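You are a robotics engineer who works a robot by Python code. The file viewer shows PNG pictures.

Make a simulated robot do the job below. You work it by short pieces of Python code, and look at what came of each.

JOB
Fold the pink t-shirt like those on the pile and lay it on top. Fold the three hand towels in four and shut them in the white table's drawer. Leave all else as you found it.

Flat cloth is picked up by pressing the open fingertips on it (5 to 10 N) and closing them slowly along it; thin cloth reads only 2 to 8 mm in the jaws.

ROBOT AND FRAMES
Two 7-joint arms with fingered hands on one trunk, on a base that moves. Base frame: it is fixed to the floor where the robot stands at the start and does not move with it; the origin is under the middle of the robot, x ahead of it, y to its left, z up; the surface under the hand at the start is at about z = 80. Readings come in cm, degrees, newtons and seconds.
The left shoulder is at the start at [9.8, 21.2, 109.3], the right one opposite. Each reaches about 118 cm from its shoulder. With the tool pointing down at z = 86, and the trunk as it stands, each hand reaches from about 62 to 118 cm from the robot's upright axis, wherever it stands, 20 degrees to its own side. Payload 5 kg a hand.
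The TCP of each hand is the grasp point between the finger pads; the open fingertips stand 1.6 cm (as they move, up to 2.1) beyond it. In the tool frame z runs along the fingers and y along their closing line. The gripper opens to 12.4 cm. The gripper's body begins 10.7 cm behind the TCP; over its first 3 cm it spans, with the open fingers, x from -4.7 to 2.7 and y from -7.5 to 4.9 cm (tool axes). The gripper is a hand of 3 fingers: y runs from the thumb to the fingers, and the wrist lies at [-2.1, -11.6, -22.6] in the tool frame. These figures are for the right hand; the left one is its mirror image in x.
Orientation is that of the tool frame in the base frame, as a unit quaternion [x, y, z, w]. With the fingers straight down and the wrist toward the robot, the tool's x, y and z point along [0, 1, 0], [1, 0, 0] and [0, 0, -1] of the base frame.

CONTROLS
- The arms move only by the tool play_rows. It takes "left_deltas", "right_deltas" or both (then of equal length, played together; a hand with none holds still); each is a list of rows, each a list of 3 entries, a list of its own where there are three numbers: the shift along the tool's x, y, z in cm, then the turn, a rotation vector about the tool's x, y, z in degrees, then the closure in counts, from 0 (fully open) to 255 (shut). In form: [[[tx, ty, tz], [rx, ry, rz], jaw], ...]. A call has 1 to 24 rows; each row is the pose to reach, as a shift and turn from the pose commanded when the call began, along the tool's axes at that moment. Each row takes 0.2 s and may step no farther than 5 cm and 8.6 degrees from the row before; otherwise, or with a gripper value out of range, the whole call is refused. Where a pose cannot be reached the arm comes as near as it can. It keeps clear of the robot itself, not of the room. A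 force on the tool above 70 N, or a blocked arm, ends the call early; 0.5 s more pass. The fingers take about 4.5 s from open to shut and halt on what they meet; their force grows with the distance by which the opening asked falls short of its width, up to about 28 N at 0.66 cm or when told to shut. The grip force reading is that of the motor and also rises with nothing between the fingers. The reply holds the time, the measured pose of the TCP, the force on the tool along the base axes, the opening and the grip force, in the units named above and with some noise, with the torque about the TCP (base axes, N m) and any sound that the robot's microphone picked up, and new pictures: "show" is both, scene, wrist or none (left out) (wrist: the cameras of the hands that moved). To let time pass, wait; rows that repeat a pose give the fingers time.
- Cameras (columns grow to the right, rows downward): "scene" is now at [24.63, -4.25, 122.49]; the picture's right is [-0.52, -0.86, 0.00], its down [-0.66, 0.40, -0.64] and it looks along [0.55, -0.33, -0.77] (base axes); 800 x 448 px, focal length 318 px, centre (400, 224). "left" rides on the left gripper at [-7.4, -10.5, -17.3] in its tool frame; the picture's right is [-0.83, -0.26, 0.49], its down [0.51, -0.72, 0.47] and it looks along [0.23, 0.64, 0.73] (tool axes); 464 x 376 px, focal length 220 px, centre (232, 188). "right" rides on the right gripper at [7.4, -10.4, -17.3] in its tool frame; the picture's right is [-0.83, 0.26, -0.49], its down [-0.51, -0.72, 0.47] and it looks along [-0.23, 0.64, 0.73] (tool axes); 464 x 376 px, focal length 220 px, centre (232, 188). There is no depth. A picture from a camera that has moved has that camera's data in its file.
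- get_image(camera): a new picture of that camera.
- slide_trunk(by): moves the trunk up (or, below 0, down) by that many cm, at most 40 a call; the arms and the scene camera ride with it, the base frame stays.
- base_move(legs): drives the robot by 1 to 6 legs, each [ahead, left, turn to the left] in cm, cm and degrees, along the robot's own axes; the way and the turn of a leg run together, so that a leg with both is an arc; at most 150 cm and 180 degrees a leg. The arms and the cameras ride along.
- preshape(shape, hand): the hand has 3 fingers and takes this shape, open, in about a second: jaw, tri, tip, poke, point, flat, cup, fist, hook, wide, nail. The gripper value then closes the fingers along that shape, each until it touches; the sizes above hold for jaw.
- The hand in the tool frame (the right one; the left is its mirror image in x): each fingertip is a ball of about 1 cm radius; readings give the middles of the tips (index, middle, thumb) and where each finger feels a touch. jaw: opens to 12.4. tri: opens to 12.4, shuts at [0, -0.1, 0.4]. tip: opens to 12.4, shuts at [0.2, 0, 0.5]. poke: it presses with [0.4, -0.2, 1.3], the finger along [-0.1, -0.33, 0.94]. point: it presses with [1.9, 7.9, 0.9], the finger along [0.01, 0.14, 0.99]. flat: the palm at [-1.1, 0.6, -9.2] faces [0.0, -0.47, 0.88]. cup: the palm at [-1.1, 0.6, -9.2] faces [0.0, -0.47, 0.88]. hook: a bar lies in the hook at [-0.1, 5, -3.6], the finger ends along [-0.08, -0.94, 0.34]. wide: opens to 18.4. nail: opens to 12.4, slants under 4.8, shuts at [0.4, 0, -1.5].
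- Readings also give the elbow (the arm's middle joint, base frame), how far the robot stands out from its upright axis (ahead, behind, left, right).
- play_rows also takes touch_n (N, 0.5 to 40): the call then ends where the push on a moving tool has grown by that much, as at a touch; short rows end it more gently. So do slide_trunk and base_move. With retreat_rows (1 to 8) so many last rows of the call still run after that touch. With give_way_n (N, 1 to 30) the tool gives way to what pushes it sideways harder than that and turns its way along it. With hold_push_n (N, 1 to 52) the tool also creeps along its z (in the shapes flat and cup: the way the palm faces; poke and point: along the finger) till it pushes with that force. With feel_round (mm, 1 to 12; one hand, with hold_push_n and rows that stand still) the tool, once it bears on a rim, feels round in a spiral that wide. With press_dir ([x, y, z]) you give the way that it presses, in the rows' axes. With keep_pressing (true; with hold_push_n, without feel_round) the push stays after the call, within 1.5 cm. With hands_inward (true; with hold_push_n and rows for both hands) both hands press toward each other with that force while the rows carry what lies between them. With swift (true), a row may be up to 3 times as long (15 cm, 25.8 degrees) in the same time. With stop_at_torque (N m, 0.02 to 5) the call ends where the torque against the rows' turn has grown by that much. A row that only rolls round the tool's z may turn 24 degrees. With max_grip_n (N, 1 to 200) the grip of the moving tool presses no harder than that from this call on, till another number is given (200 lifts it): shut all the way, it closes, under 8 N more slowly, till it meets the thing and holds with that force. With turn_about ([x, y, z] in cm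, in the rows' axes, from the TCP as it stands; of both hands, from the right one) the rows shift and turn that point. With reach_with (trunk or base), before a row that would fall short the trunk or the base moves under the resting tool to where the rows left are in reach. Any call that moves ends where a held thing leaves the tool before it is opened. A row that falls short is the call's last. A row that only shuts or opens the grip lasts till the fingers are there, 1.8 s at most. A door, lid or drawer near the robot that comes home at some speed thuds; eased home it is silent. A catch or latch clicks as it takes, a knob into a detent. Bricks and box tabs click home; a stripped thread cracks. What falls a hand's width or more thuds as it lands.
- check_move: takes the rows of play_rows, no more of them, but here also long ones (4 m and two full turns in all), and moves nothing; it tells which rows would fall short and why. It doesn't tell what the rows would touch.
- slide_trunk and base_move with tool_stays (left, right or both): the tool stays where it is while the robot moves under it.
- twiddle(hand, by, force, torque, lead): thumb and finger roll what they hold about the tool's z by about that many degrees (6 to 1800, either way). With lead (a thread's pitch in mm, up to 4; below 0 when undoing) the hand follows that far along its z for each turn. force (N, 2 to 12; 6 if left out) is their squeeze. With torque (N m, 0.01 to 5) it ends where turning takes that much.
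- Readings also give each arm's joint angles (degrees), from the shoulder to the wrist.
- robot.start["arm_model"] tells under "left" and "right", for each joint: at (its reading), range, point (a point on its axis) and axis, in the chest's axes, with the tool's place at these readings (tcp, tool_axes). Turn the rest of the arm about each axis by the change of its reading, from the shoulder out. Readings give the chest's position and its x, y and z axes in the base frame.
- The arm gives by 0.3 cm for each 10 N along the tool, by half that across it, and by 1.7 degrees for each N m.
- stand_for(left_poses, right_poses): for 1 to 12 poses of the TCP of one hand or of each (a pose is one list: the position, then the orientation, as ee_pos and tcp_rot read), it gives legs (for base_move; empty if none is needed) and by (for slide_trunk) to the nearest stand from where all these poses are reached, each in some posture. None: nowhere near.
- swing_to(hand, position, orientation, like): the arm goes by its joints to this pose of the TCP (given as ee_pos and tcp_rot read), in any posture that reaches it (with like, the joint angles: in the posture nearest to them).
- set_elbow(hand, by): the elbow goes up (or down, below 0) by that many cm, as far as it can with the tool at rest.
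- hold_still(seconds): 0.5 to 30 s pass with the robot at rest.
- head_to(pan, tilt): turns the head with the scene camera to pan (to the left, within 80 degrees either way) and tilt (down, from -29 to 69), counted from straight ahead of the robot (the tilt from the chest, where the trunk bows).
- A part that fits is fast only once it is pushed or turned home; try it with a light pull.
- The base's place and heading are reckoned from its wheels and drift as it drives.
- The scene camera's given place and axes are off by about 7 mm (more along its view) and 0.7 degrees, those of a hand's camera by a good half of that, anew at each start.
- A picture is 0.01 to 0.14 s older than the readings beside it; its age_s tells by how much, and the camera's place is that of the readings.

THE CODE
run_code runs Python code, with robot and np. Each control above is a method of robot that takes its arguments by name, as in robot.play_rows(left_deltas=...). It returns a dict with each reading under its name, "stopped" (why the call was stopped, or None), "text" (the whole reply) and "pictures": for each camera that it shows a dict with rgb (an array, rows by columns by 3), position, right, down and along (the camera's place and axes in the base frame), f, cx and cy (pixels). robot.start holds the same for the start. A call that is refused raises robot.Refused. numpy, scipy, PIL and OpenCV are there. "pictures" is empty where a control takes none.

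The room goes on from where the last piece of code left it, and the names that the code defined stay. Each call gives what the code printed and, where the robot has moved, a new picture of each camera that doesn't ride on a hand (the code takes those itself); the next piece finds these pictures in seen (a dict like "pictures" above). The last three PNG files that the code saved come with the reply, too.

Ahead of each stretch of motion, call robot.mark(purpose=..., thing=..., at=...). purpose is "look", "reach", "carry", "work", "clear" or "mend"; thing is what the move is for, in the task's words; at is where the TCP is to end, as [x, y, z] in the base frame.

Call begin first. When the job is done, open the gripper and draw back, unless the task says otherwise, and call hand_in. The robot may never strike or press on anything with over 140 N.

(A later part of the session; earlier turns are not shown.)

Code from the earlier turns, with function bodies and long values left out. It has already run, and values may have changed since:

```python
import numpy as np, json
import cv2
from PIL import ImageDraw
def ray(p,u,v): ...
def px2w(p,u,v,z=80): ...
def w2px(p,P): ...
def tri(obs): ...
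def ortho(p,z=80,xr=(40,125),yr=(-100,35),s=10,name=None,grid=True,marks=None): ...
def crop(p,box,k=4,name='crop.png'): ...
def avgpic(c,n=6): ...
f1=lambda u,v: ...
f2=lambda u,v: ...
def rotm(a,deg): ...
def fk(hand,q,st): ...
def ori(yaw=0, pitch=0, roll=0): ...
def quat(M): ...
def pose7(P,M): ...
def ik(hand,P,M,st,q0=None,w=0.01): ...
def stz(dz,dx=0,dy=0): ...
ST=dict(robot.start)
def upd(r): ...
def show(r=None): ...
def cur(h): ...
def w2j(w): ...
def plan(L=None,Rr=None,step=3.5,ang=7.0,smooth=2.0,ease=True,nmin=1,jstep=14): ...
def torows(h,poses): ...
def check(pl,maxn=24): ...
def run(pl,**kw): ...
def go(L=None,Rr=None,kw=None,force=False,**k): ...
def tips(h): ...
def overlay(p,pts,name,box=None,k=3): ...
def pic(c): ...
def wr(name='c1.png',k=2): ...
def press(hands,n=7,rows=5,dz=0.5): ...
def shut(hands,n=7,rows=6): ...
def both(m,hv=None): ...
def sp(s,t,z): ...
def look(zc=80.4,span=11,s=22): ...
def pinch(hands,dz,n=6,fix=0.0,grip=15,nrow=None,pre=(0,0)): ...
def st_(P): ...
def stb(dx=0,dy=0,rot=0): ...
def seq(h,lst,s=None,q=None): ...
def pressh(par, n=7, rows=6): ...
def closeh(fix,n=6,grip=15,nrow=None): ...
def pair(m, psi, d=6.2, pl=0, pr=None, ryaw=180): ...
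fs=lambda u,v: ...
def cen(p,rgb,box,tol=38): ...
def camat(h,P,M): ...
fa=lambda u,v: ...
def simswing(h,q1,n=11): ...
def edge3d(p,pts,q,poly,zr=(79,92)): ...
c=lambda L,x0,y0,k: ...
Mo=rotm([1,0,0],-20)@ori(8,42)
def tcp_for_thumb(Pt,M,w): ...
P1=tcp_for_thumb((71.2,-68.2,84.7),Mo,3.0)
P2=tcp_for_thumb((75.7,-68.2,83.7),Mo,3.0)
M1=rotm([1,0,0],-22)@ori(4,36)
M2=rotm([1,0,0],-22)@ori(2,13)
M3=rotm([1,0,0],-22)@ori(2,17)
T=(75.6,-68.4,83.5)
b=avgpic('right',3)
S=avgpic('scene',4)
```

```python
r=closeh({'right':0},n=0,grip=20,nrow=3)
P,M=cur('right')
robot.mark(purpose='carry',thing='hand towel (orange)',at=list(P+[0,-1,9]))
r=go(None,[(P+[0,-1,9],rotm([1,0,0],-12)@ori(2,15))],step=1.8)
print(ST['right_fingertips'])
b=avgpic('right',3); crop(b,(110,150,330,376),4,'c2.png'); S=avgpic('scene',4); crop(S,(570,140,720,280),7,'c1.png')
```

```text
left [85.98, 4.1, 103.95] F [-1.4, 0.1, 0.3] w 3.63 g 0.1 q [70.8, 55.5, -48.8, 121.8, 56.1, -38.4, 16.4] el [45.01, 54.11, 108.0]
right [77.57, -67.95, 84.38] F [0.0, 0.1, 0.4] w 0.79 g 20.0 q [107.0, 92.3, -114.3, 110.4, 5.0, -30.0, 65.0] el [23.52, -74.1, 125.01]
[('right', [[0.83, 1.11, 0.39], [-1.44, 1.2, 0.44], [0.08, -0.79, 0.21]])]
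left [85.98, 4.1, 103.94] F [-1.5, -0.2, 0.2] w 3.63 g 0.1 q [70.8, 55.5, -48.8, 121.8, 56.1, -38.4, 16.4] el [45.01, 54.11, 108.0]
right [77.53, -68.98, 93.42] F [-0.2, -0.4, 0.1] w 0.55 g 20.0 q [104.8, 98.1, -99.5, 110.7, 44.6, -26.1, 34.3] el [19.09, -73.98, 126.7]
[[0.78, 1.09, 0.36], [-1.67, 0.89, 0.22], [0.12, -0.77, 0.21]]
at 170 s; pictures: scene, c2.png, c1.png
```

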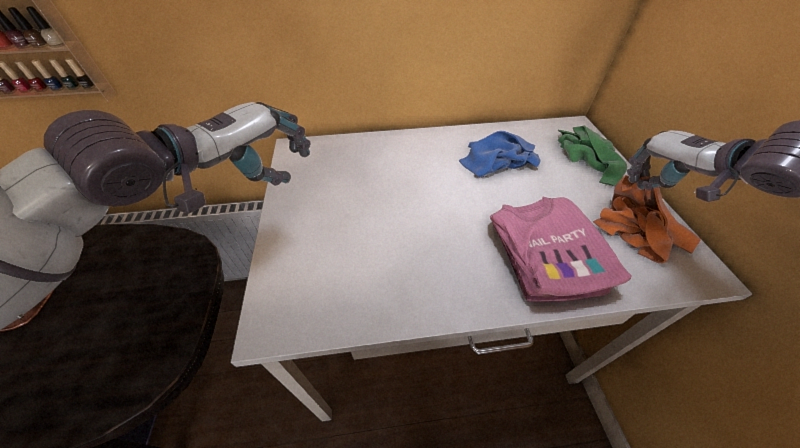

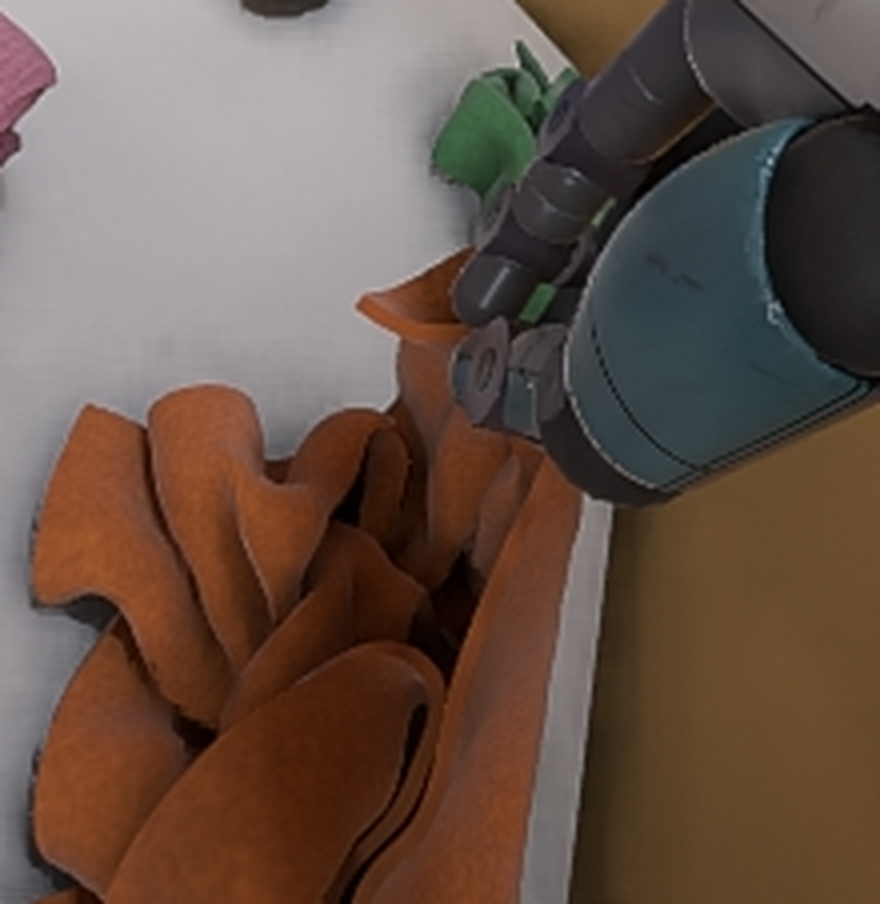

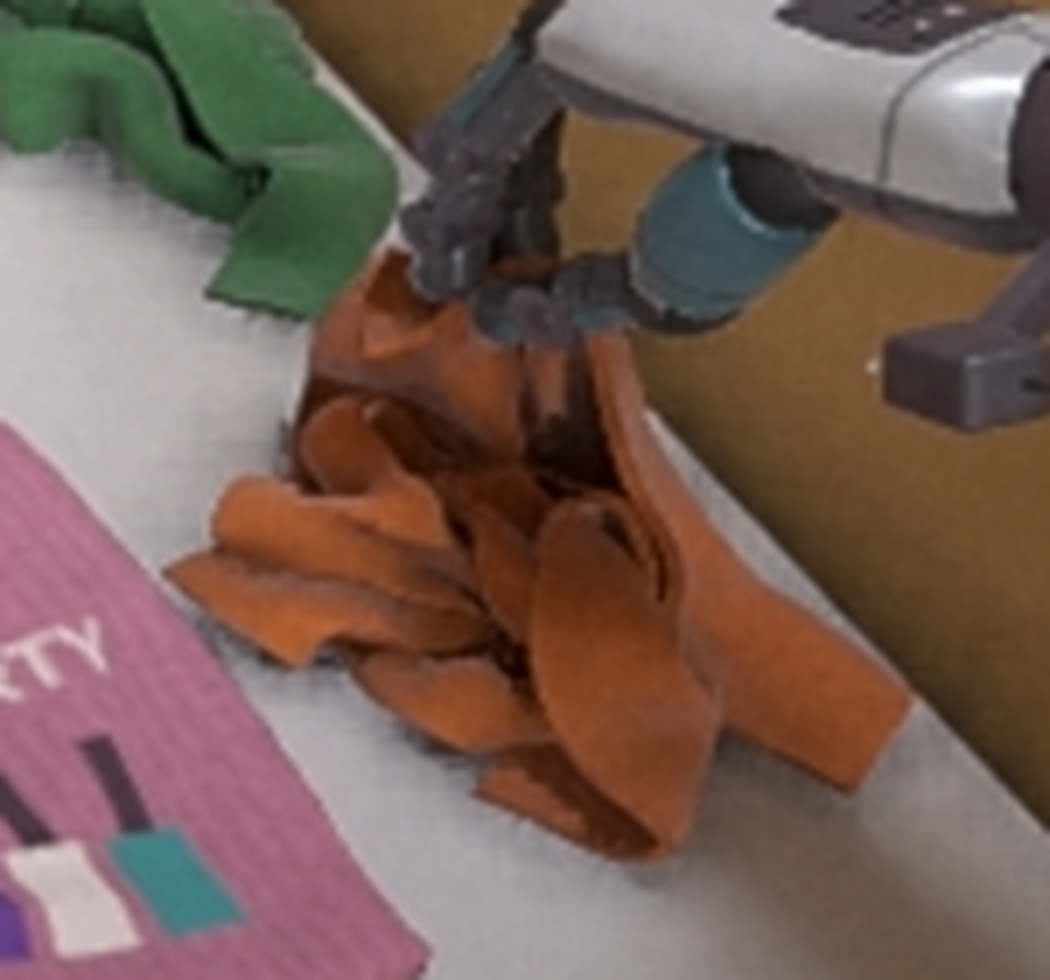

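```python
robot.mark(purpose='carry',thing='hand towel (orange)',at=[82,-71,128])
r=go(None,[((79,-71,106),ori(2,20)),((82,-71,128),ori(2,45))],step=2.6,smooth=2)
print(ST['right_fingertips'])
a,b=wr()
```

```text
left [85.98, 4.09, 103.95] F [-1.5, 0.0, 0.1] w 3.63 g 0.0 q [70.9, 55.5, -48.7, 121.8, 56.1, -38.6, 16.4] el [45.11, 54.11, 107.89]
right [81.99, -71.17, 127.99] F [-0.3, 0.0, -0.4] w 0.55 g 19.8 q [116.2, 103.7, -79.7, 107.2, 87.5, -19.2, 5.9] el [14.5, -73.51, 127.01]
[[0.78, 1.09, 0.36], [-1.67, 0.89, 0.22], [0.03, -0.55, 0.19]]
at 174 s; pictures: scene, c1.png
```

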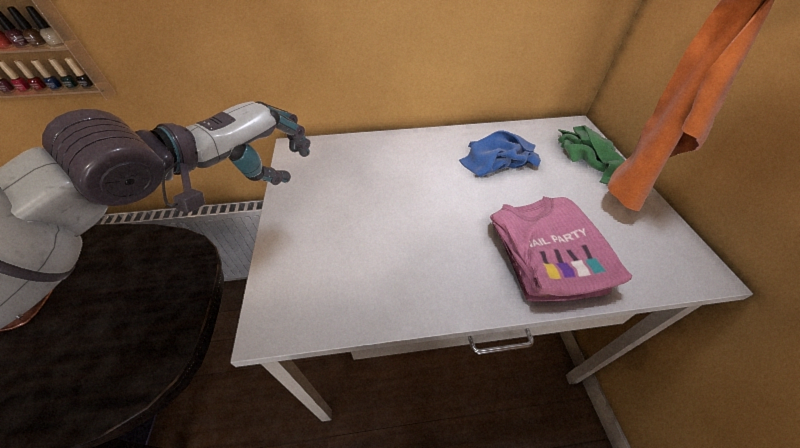

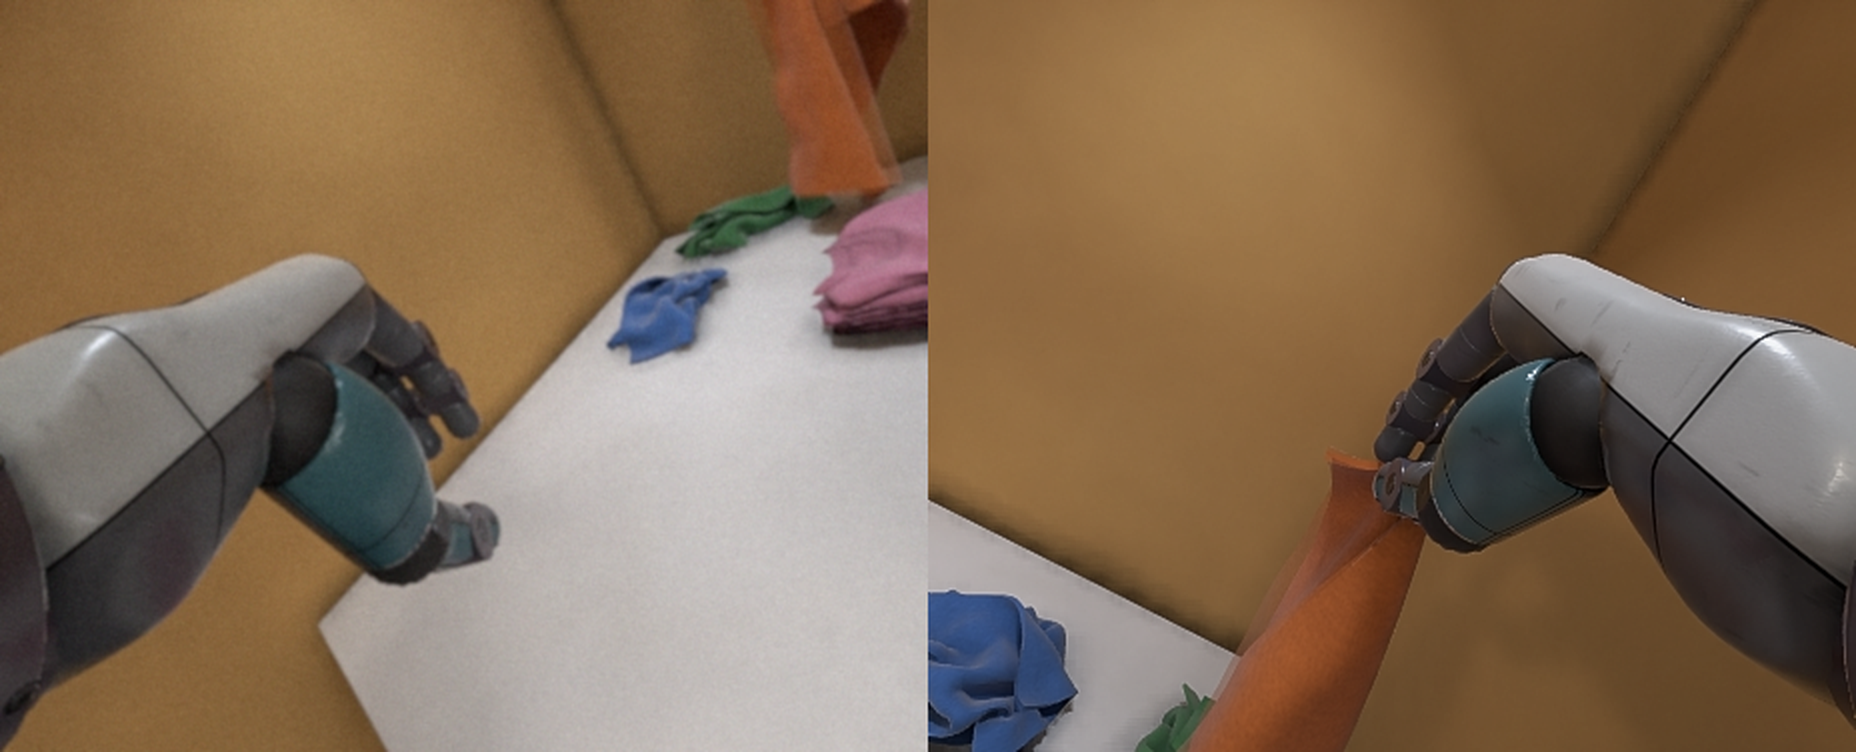

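```python
robot.mark(purpose='carry',thing='hand towel (orange)',at=[88,-20,137])
r=go(None,[((89,-66,137),ori(4,48)),((90,-40,139),ori(8,50)),((88,-20,138),ori(10,50))],step=2.8,smooth=4)
robot.mark(purpose='look',thing='hand towel (orange)',at=[88,-20,138])
r=upd(robot.head_to(pan=-10,tilt=36))
a,b=wr(); S=avgpic('scene',2)
```

```text
left [85.99, 4.09, 103.99] F [-1.4, 0.0, 0.2] w 3.63 g 0.1 q [71.0, 55.5, -48.7, 121.9, 56.1, -38.6, 16.4] el [45.11, 54.11, 107.89]
right [88.09, -20.04, 137.99] F [-0.1, 0.0, -0.2] w 0.53 g 19.9 q [122.6, 60.3, -73.3, 130.7, 28.9, -65.6, 72.3] el [48.7, -65.91, 131.1]
at 182 s; pictures: scene, c1.png
```

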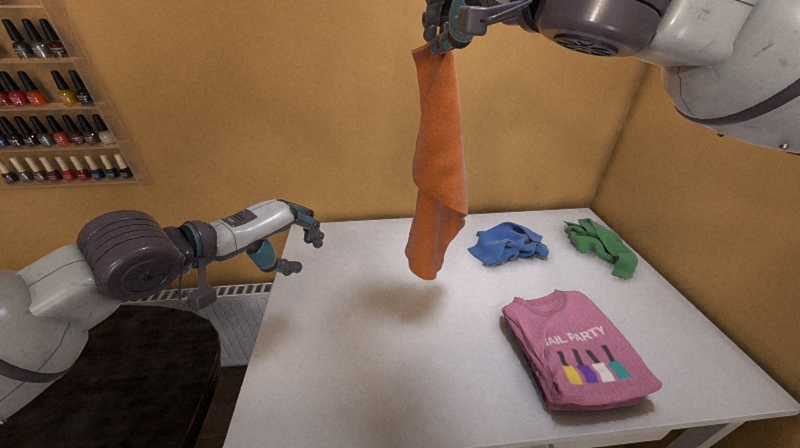

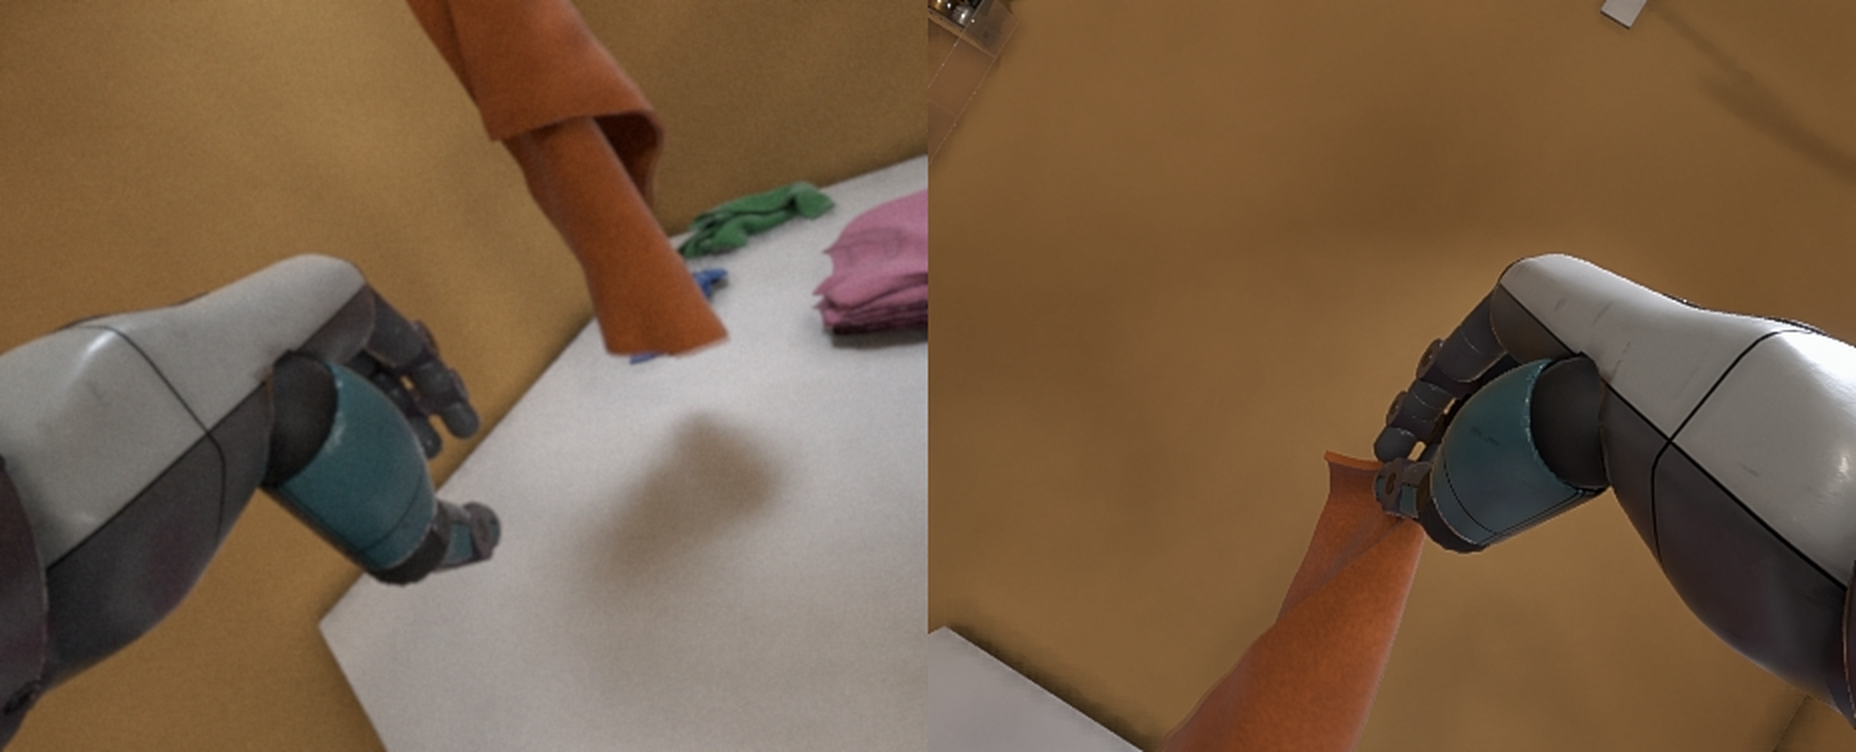

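```python
import time
for i in range(3):
    time.sleep(1.0); p=pic('left'); m=(p['rgb'][...,0].astype(int)-p['rgb'][...,1]>55)&(p['rgb'][...,2]<60); v,u=np.nonzero(m[120:200]); print(u.mean().round(1),v.mean().round(1))
S=avgpic('scene',4); a=avgpic('left',4)
crop(S,(370,30,510,290),5,'c1.png'); crop(a,(190,0,390,200),5,'c2.png')
```

```text
322.8 30.5
332.3 30.4
327.3 30.2
at 189 s; pictures: c1.png, c2.png
```

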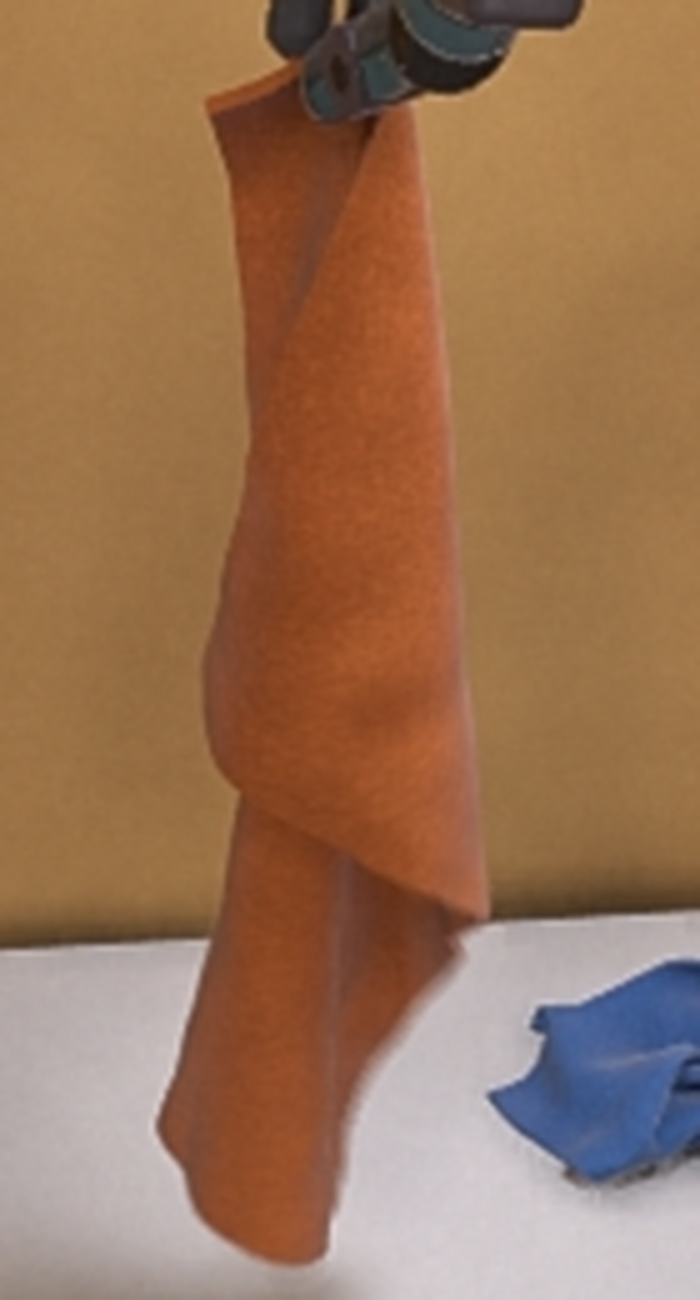

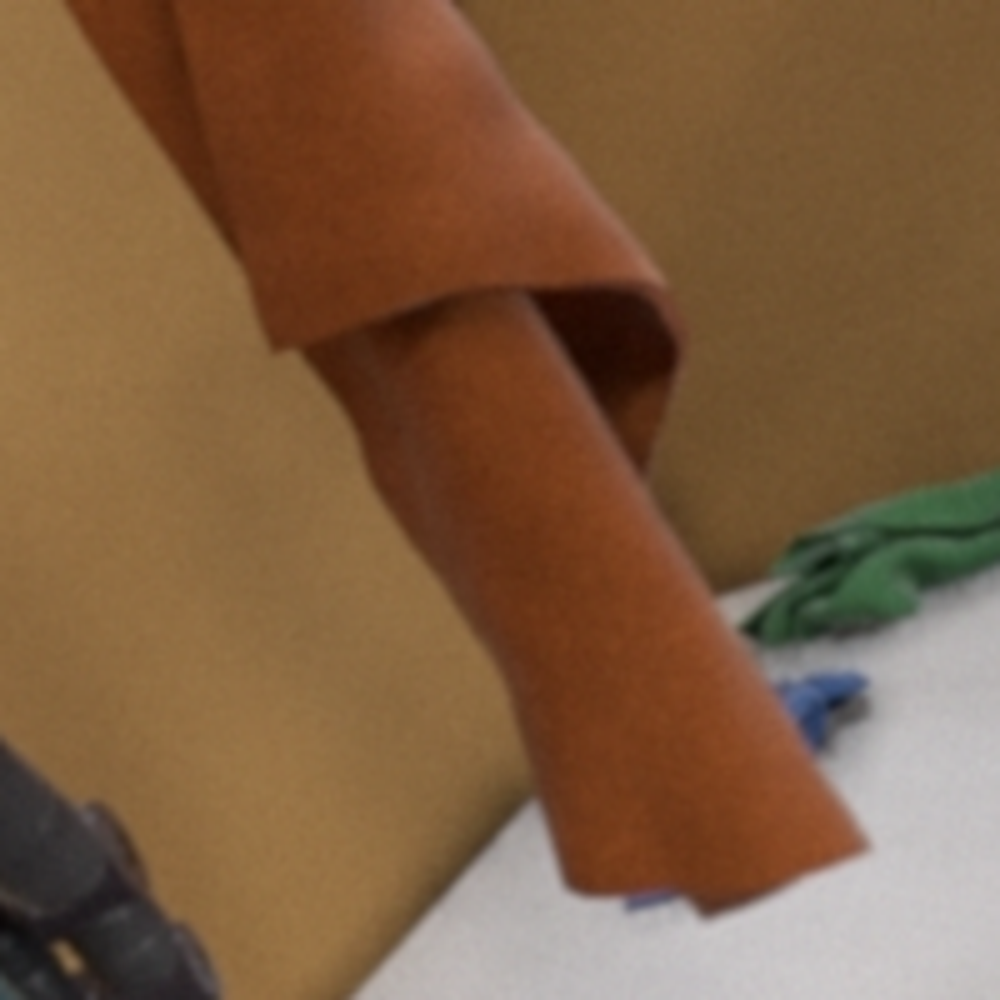

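```python
import time
S=avgpic('scene',3)
a=avgpic('left',3)
b=avgpic('right',2)
from PIL import Image
Image.fromarray(S['rgb'].astype(np.uint8)).resize((1600,896)).save('c3.png')
Image.fromarray(a['rgb'].astype(np.uint8)).resize((928,752)).save('c1.png')
Image.fromarray(b['rgb'].astype(np.uint8)).resize((928,752)).save('c2.png')
print(cur('left'),cur('right'))
```

```text
(array([ 85.98,   4.09, 103.95]), array([[ 0.70419925,  0.61679179,  0.35166931],
       [ 0.70997945, -0.60774722, -0.35577029],
       [-0.00571015,  0.50021115, -0.86588463]])) (array([ 88.1 , -20.08, 137.94]), array([[-0.16877398,  0.63364535,  0.75498935],
       [ 0.98565257,  0.10687874,  0.13063667],
       [ 0.00208501,  0.76620526, -0.64259252]]))
at 190 s; pictures: c3.png, c1.png, c2.png
```

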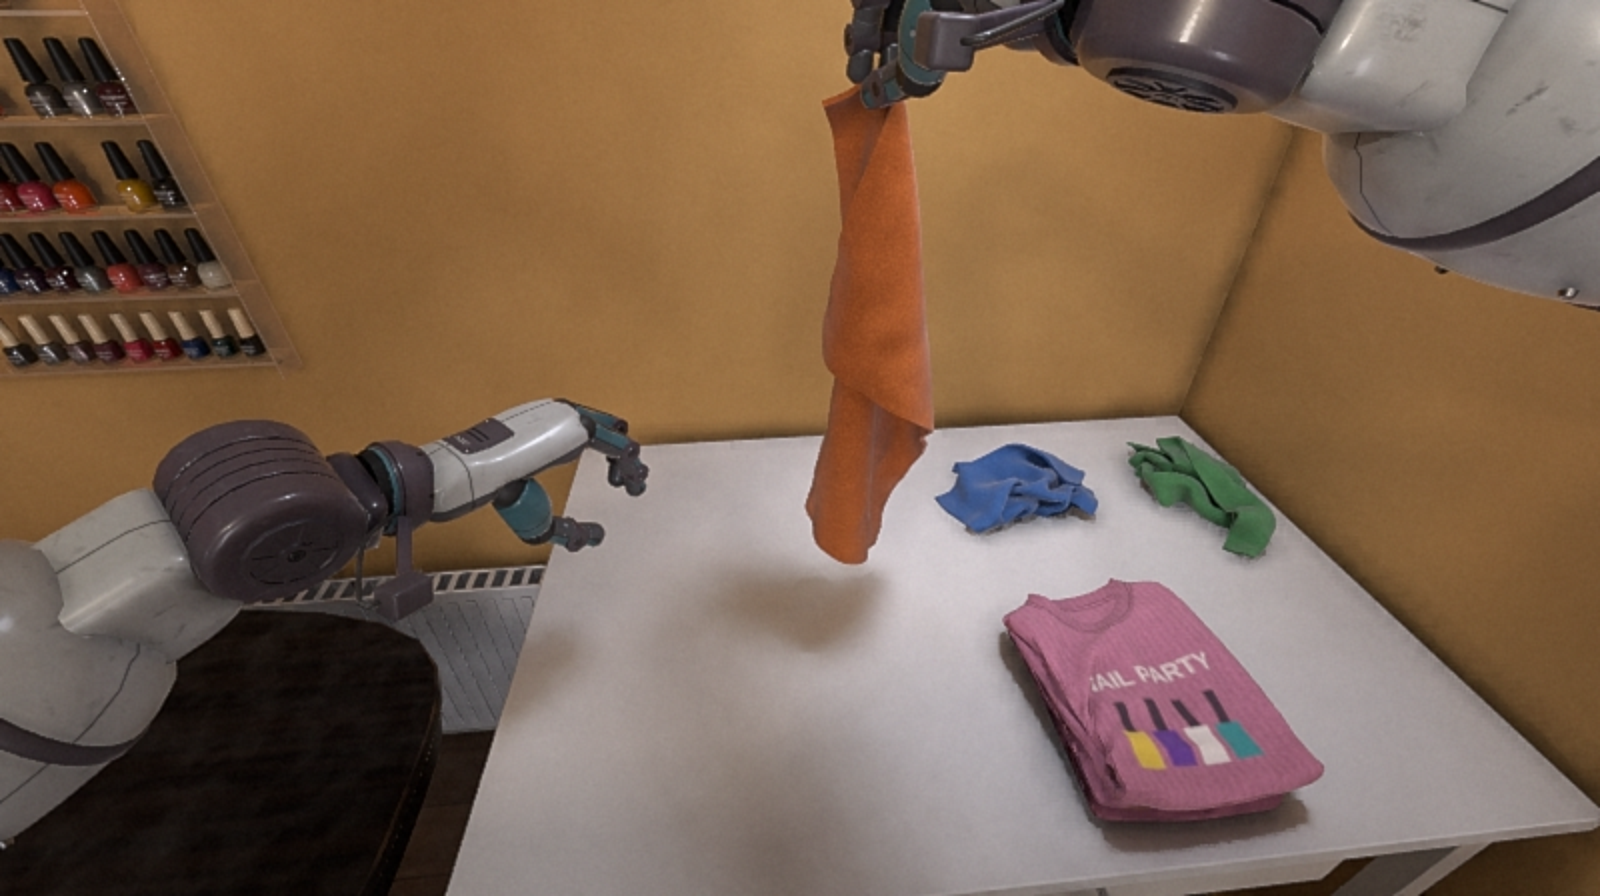

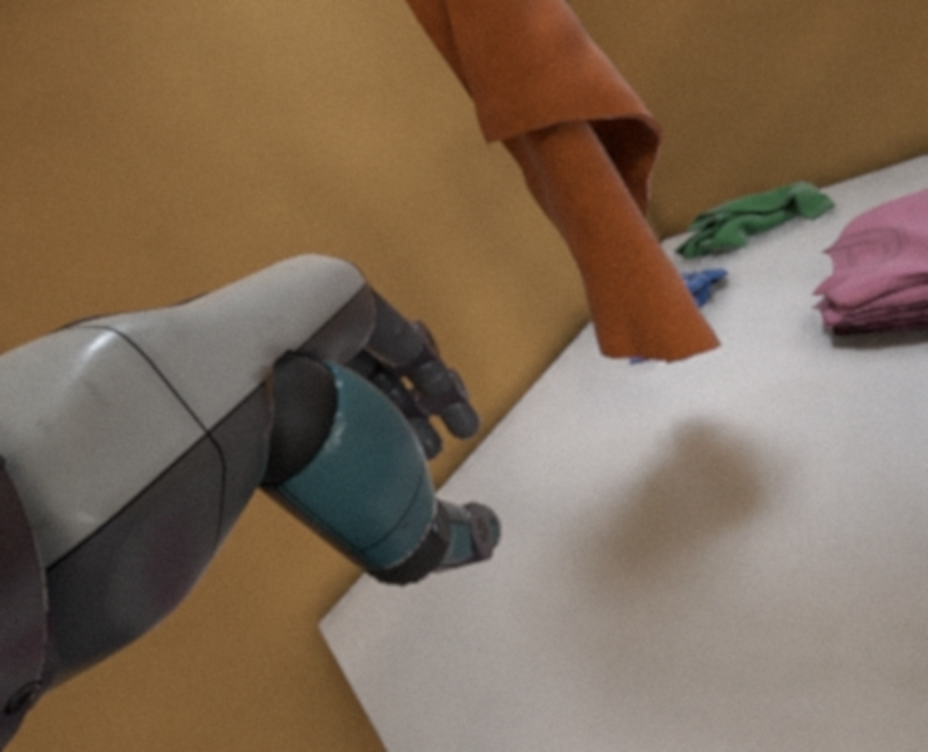

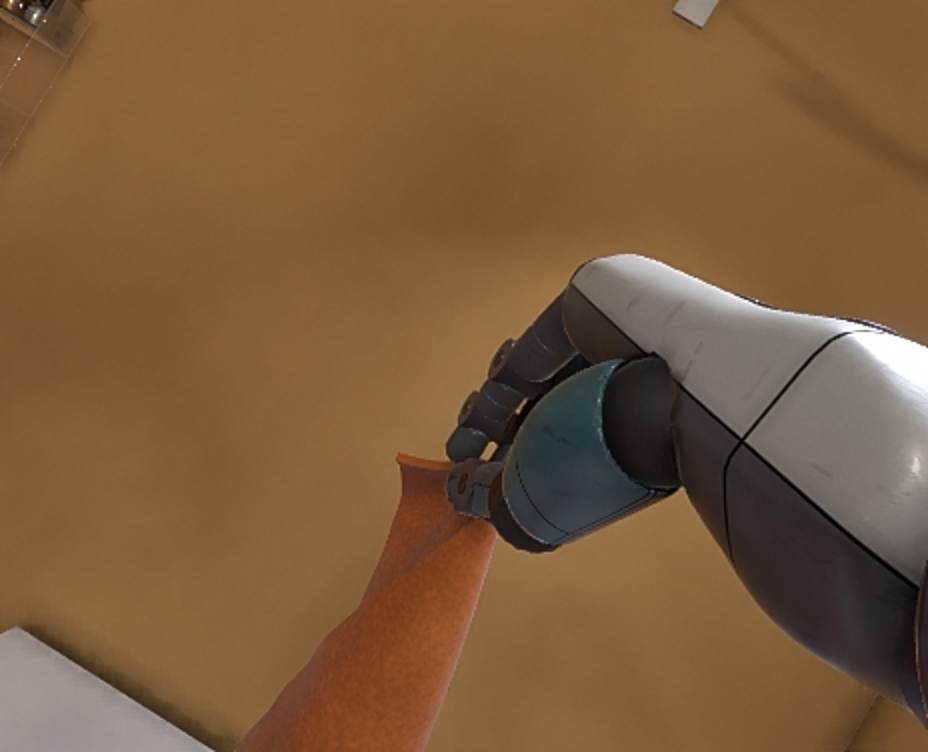

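```python
S=avgpic('scene',8); a=avgpic('left',8)
def enh(p,box,k,name,g=1.0):
    im=p['rgb'][box[1]:box[3],box[0]:box[2]].astype(float)
    im=cv2.resize(im,None,fx=k,fy=k,interpolation=cv2.INTER_CUBIC)
    bl=cv2.GaussianBlur(im,(0,0),k*3); im=im+1.2*(im-bl)
    im=np.clip(im*g,0,255).astype(np.uint8)
    I=Image.fromarray(im); d=ImageDraw.Draw(I,'RGBA')
    for u in range((box[0]//10+1)*10,box[2],10):
        x=(u+.5-box[0])*k; d.line([(x,0),(x,6)],fill=(0,255,255,255)); 
        if u%20==0: d.text((x+2,6),str(u),fill=(0,255,255,255))
    for v in range((box[1]//10+1)*10,box[3],10):
        y=(v+.5-box[1])*k; d.line([(0,y),(6,y)],fill=(0,255,255,255)); 
        if v%20==0: d.text((8,y-4),str(v),fill=(0,255,255,255))
    I.save(name)
enh(S,(385,30,490,295),5,'c3.png',1.2)
enh(a,(190,0,380,200),5,'c1.png',1.3)
print(tri([(a,244,70),(S,416,188)]))
print(tri([(a,330,65),(S,466,215)]))
print(tri([(a,359,172),(S,433,280)]))
print(tri([(a,301,177),(S,404,255)]))
```

```text
(array([ 91.02803141, -17.2098622 , 114.52794862]), [np.float64(2.1106023732881765), np.float64(2.1106023732881627)])
(array([ 85.93955847, -27.27914628, 108.92925526]), [np.float64(0.460491975682162), np.float64(0.46049197568219763)])
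(array([ 86.07465507, -21.82479984,  91.75911596]), [np.float64(0.3083152938190598), np.float64(0.3083152938190653)])
(array([ 92.0183852 , -16.06746982,  95.70243018]), [np.float64(0.9477692396897258), np.float64(0.9477692396897667)])
at 190 s; pictures: c3.png, c1.png
```

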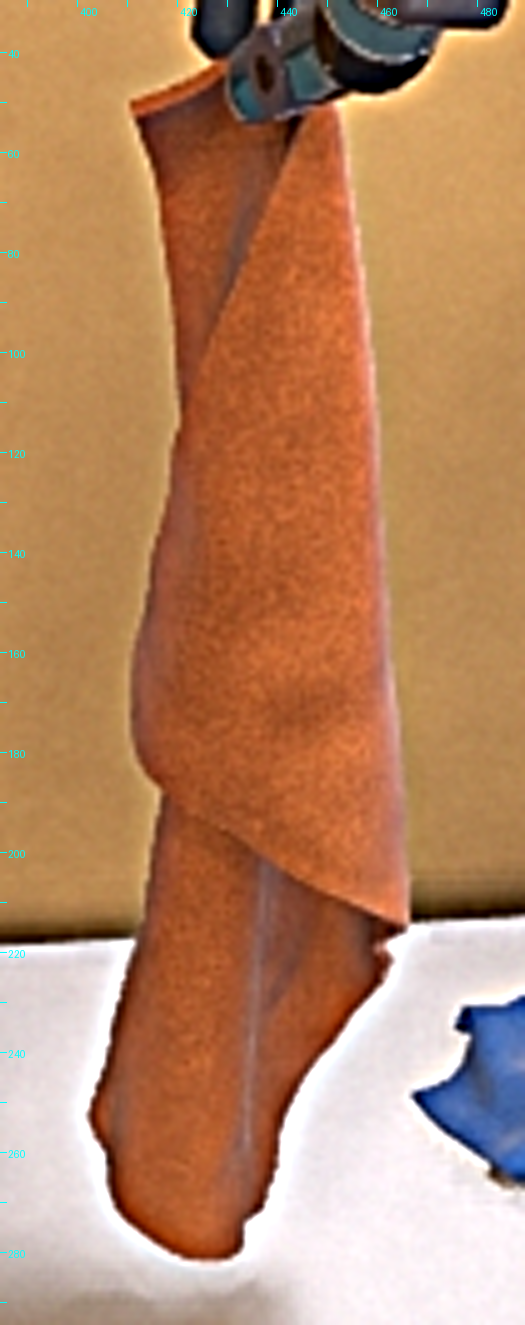

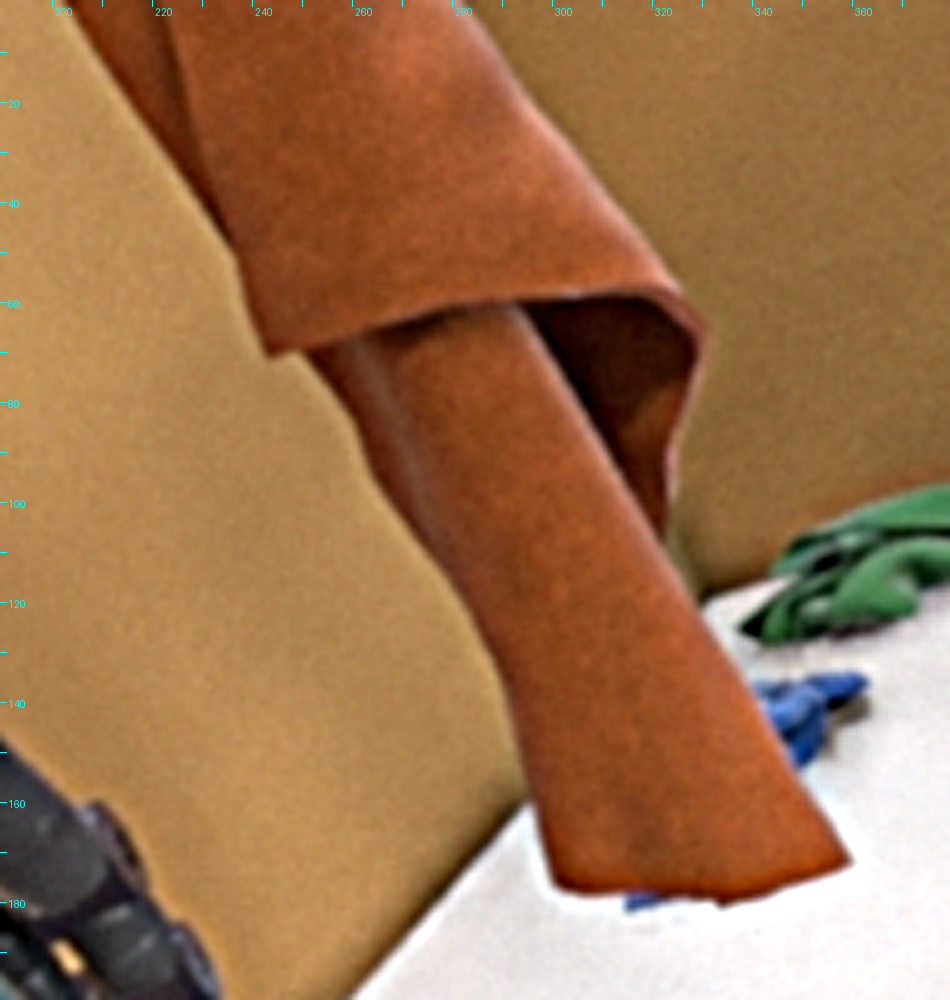

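```python
for h in ('right',):
    print([(j['range']) for j in robot.start['arm_model'][h]['joints']] if 'joints' in robot.start['arm_model'][h] else robot.start['arm_model'][h].keys())
pl=plan(None,[((88,-22,138),ori(85,45))],ang=5)
print(check(pl))
```

```text
dict_keys(['at', 'range', 'point', 'axis', 'slides', 'tcp', 'tool_axes'])
(17, 'every row is in reach\nright fingertips at the last pose, as now bent (base frame): [[87.3, -20.8, 138.5], [89.7, -21.3, 138.4], [87.9, -22.2, 137.5]]')
at 190 s; pictures: scene
```

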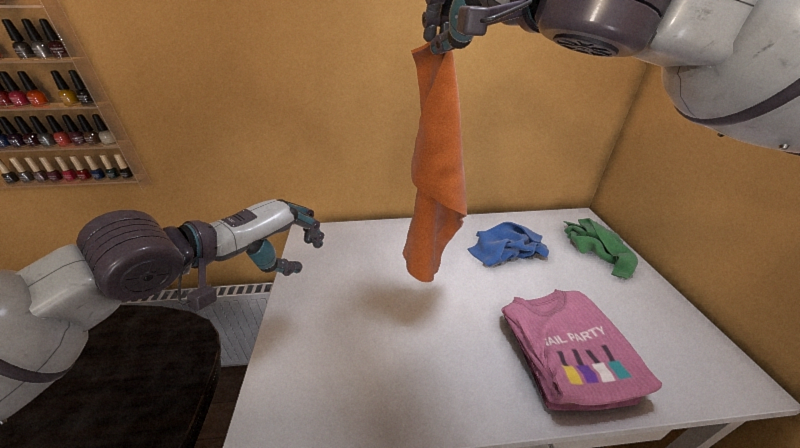

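```python
print(robot.start['arm_model']['right']['range'],robot.start['arm_model']['left']['range'])
robot.mark(purpose='work',thing='orange hand towel',at=[88,-22,138])
r=go(None,[((88,-22,138),ori(85,45))],ang=5)
time.sleep(2.5)
S=avgpic('scene',6); a=avgpic('left',6); b=avgpic('right',3)
enh(S,(370,20,510,310),4,'c3.png',1.2)
enh(a,(170,0,400,230),4,'c1.png',1.3)
Image.fromarray(b['rgb']).resize((928,752)).save('c2.png')
```

```text
[[-66.0, 170.0], [-23.0, 147.0], [-147.0, 147.0], [2.0, 144.0], [-164.0, 164.0], [-115.0, 115.0], [-172.0, 172.0]] [[-66.0, 170.0], [-23.0, 147.0], [-147.0, 147.0], [2.0, 144.0], [-164.0, 164.0], [-115.0, 115.0], [-172.0, 172.0]]
left [85.97, 4.09, 103.96] F [-1.5, 0.0, 0.1] w 3.63 g 0.0 q [71.0, 55.5, -48.7, 121.9, 56.2, -38.6, 16.4] el [45.11, 54.11, 107.89]
right [88.02, -21.94, 138.04] F [-0.2, 0.2, 0.8] w 0.53 g 20.0 q [107.2, 53.8, -54.2, 87.8, 146.9, -63.9, -51.8] el [52.99, -63.02, 124.52]
at 197 s; pictures: scene, c3.png, c1.png, c2.png
```

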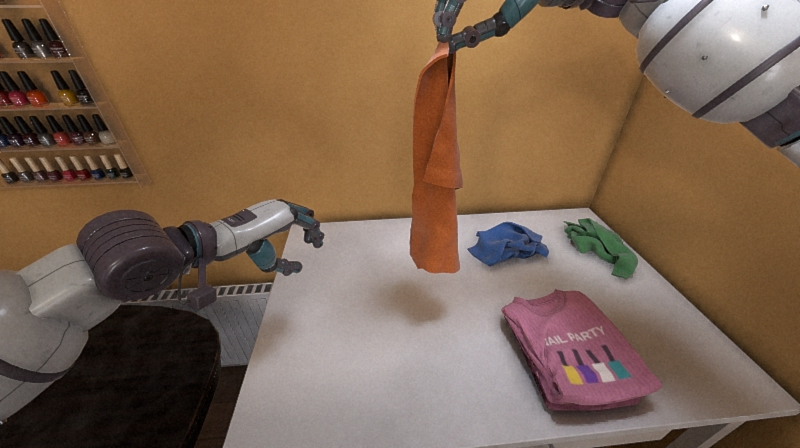

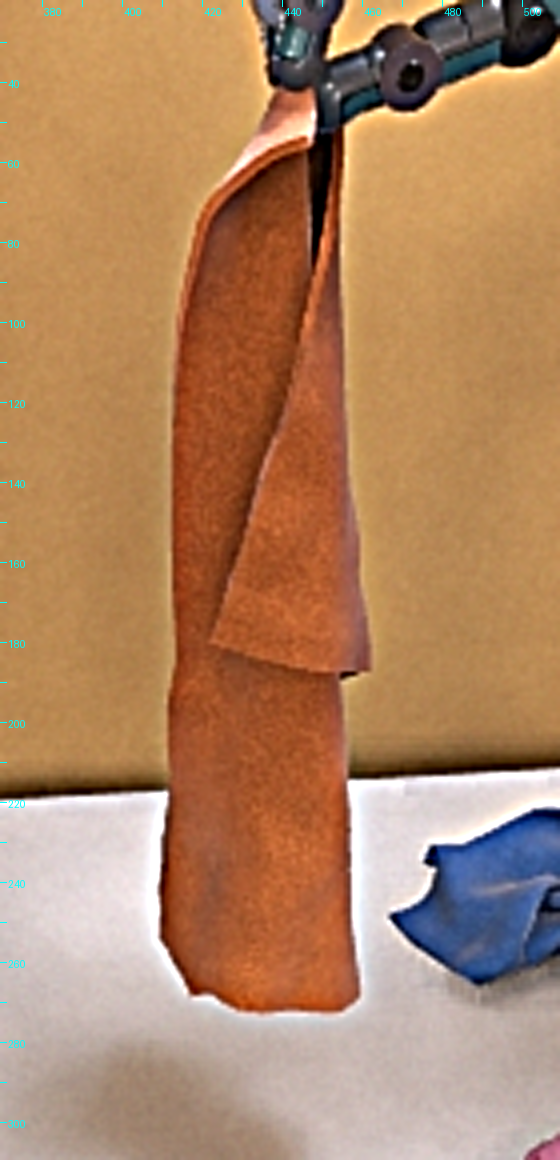

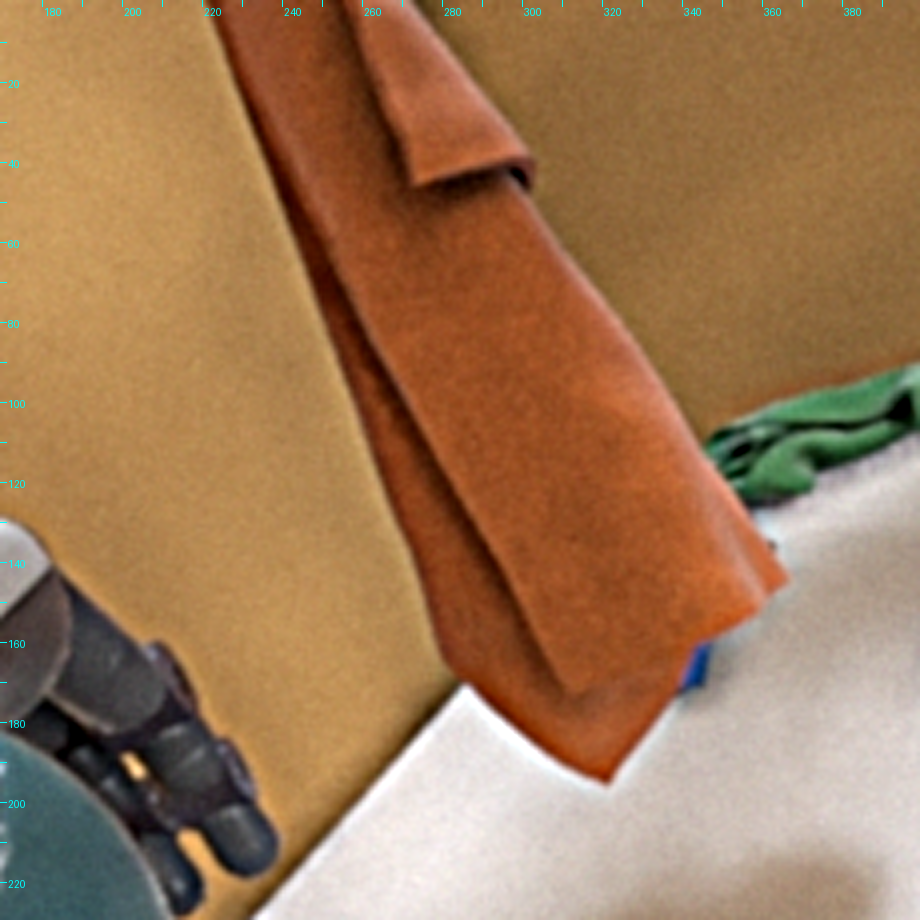

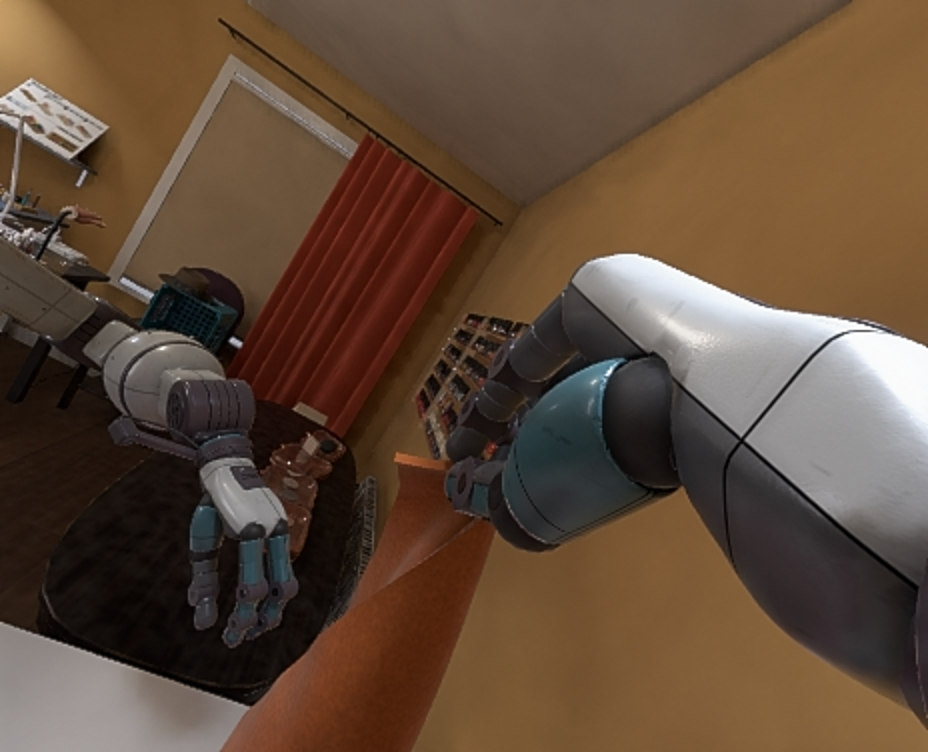

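```python
S=avgpic('scene',10); a=avgpic('left',10)
enh(S,(395,200,475,290),10,'c3.png',1.2)
enh(a,(250,90,380,210),8,'c1.png',1.4)
def epi(p,u,v,q,ds):
    o,d=ray(p,u,v); d=d/np.linalg.norm(d)
    for t in ds:
        X=o+t*d; uv,_=w2px(q,X[None]); print(t,X.round(1),uv[0].round(1))
print(a['position'],S['position'])
print('D');epi(a,312,172,S,range(28,46,2))
print('C');epi(a,321,195,S,range(32,50,2))
print('B');epi(a,273,45,S,range(22,36,2))
print('r');epi(a,366,144,S,range(32,46,2))
print('l');epi(a,280,165,S,range(32,48,2))
```

```text
[ 68.25  11.37 113.79] [ 37.58  -6.58 143.24]
D
28 [ 84.   -8.4 101.7] [370.8 258.4]
30 [ 85.2  -9.8 100.8] [377.6 257.1]
32 [ 86.3 -11.2 100. ] [384.1 255.8]
34 [ 87.4 -12.6  99.1] [390.3 254.6]
36 [ 88.5 -14.   98.3] [396.1 253.5]
38 [ 89.7 -15.4  97.4] [401.7 252.4]
40 [ 90.8 -16.8  96.5] [407.1 251.3]
42 [ 91.9 -18.2  95.7] [412.2 250.3]
44 [ 93.  -19.6  94.8] [417.1 249.3]
C
32 [85.6 -9.7 97.1] [377.9 269.3]
34 [ 86.7 -11.   96. ] [383.7 268.6]
36 [ 87.8 -12.3  95. ] [389.3 267.9]
38 [ 88.9 -13.6  93.9] [394.6 267.3]
40 [ 90.  -14.9  92.9] [399.6 266.7]
42 [ 91.  -16.3  91.9] [404.5 266.1]
44 [ 92.1 -17.6  90.8] [409.1 265.5]
46 [ 93.2 -18.9  89.8] [413.5 265. ]
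48 [ 94.3 -20.2  88.7] [417.7 264.5]
B
22 [ 80.2  -7.  115.3] [359.4 211.2]
24 [ 81.3  -8.7 115.5] [369.3 205.9]
26 [ 82.4 -10.3 115.6] [378.8 200.7]
28 [ 83.5 -12.  115.7] [387.9 195.8]
30 [ 84.6 -13.7 115.9] [396.6 191. ]
32 [ 85.7 -15.4 116. ] [405.1 186.4]
34 [ 86.8 -17.  116.1] [413.2 181.9]
r
32 [ 80.4 -15.  100.4] [408.1 272.2]
34 [ 81.1 -16.7  99.5] [415.7 271.6]
36 [ 81.9 -18.3  98.7] [422.9 271. ]
38 [ 82.7 -20.   97.9] [429.9 270.4]
40 [ 83.4 -21.6  97. ] [436.6 269.8]
42 [ 84.2 -23.3  96.2] [443.  269.2]
44 [ 84.9 -24.9  95.4] [449.1 268.7]
l
32 [ 89.5  -9.9 102.7] [375.5 236.4]
34 [ 90.8 -11.2 102. ] [381.3 234.5]
36 [ 92.1 -12.5 101.4] [386.8 232.7]
38 [ 93.4 -13.9 100.7] [392.  230.9]
40 [ 94.8 -15.2 100. ] [397.  229.3]
42 [ 96.1 -16.5  99.3] [401.8 227.7]
44 [ 97.4 -17.8  98.6] [406.4 226.2]
46 [ 98.8 -19.2  97.9] [410.8 224.7]
at 197 s; pictures: c3.png, c1.png
```

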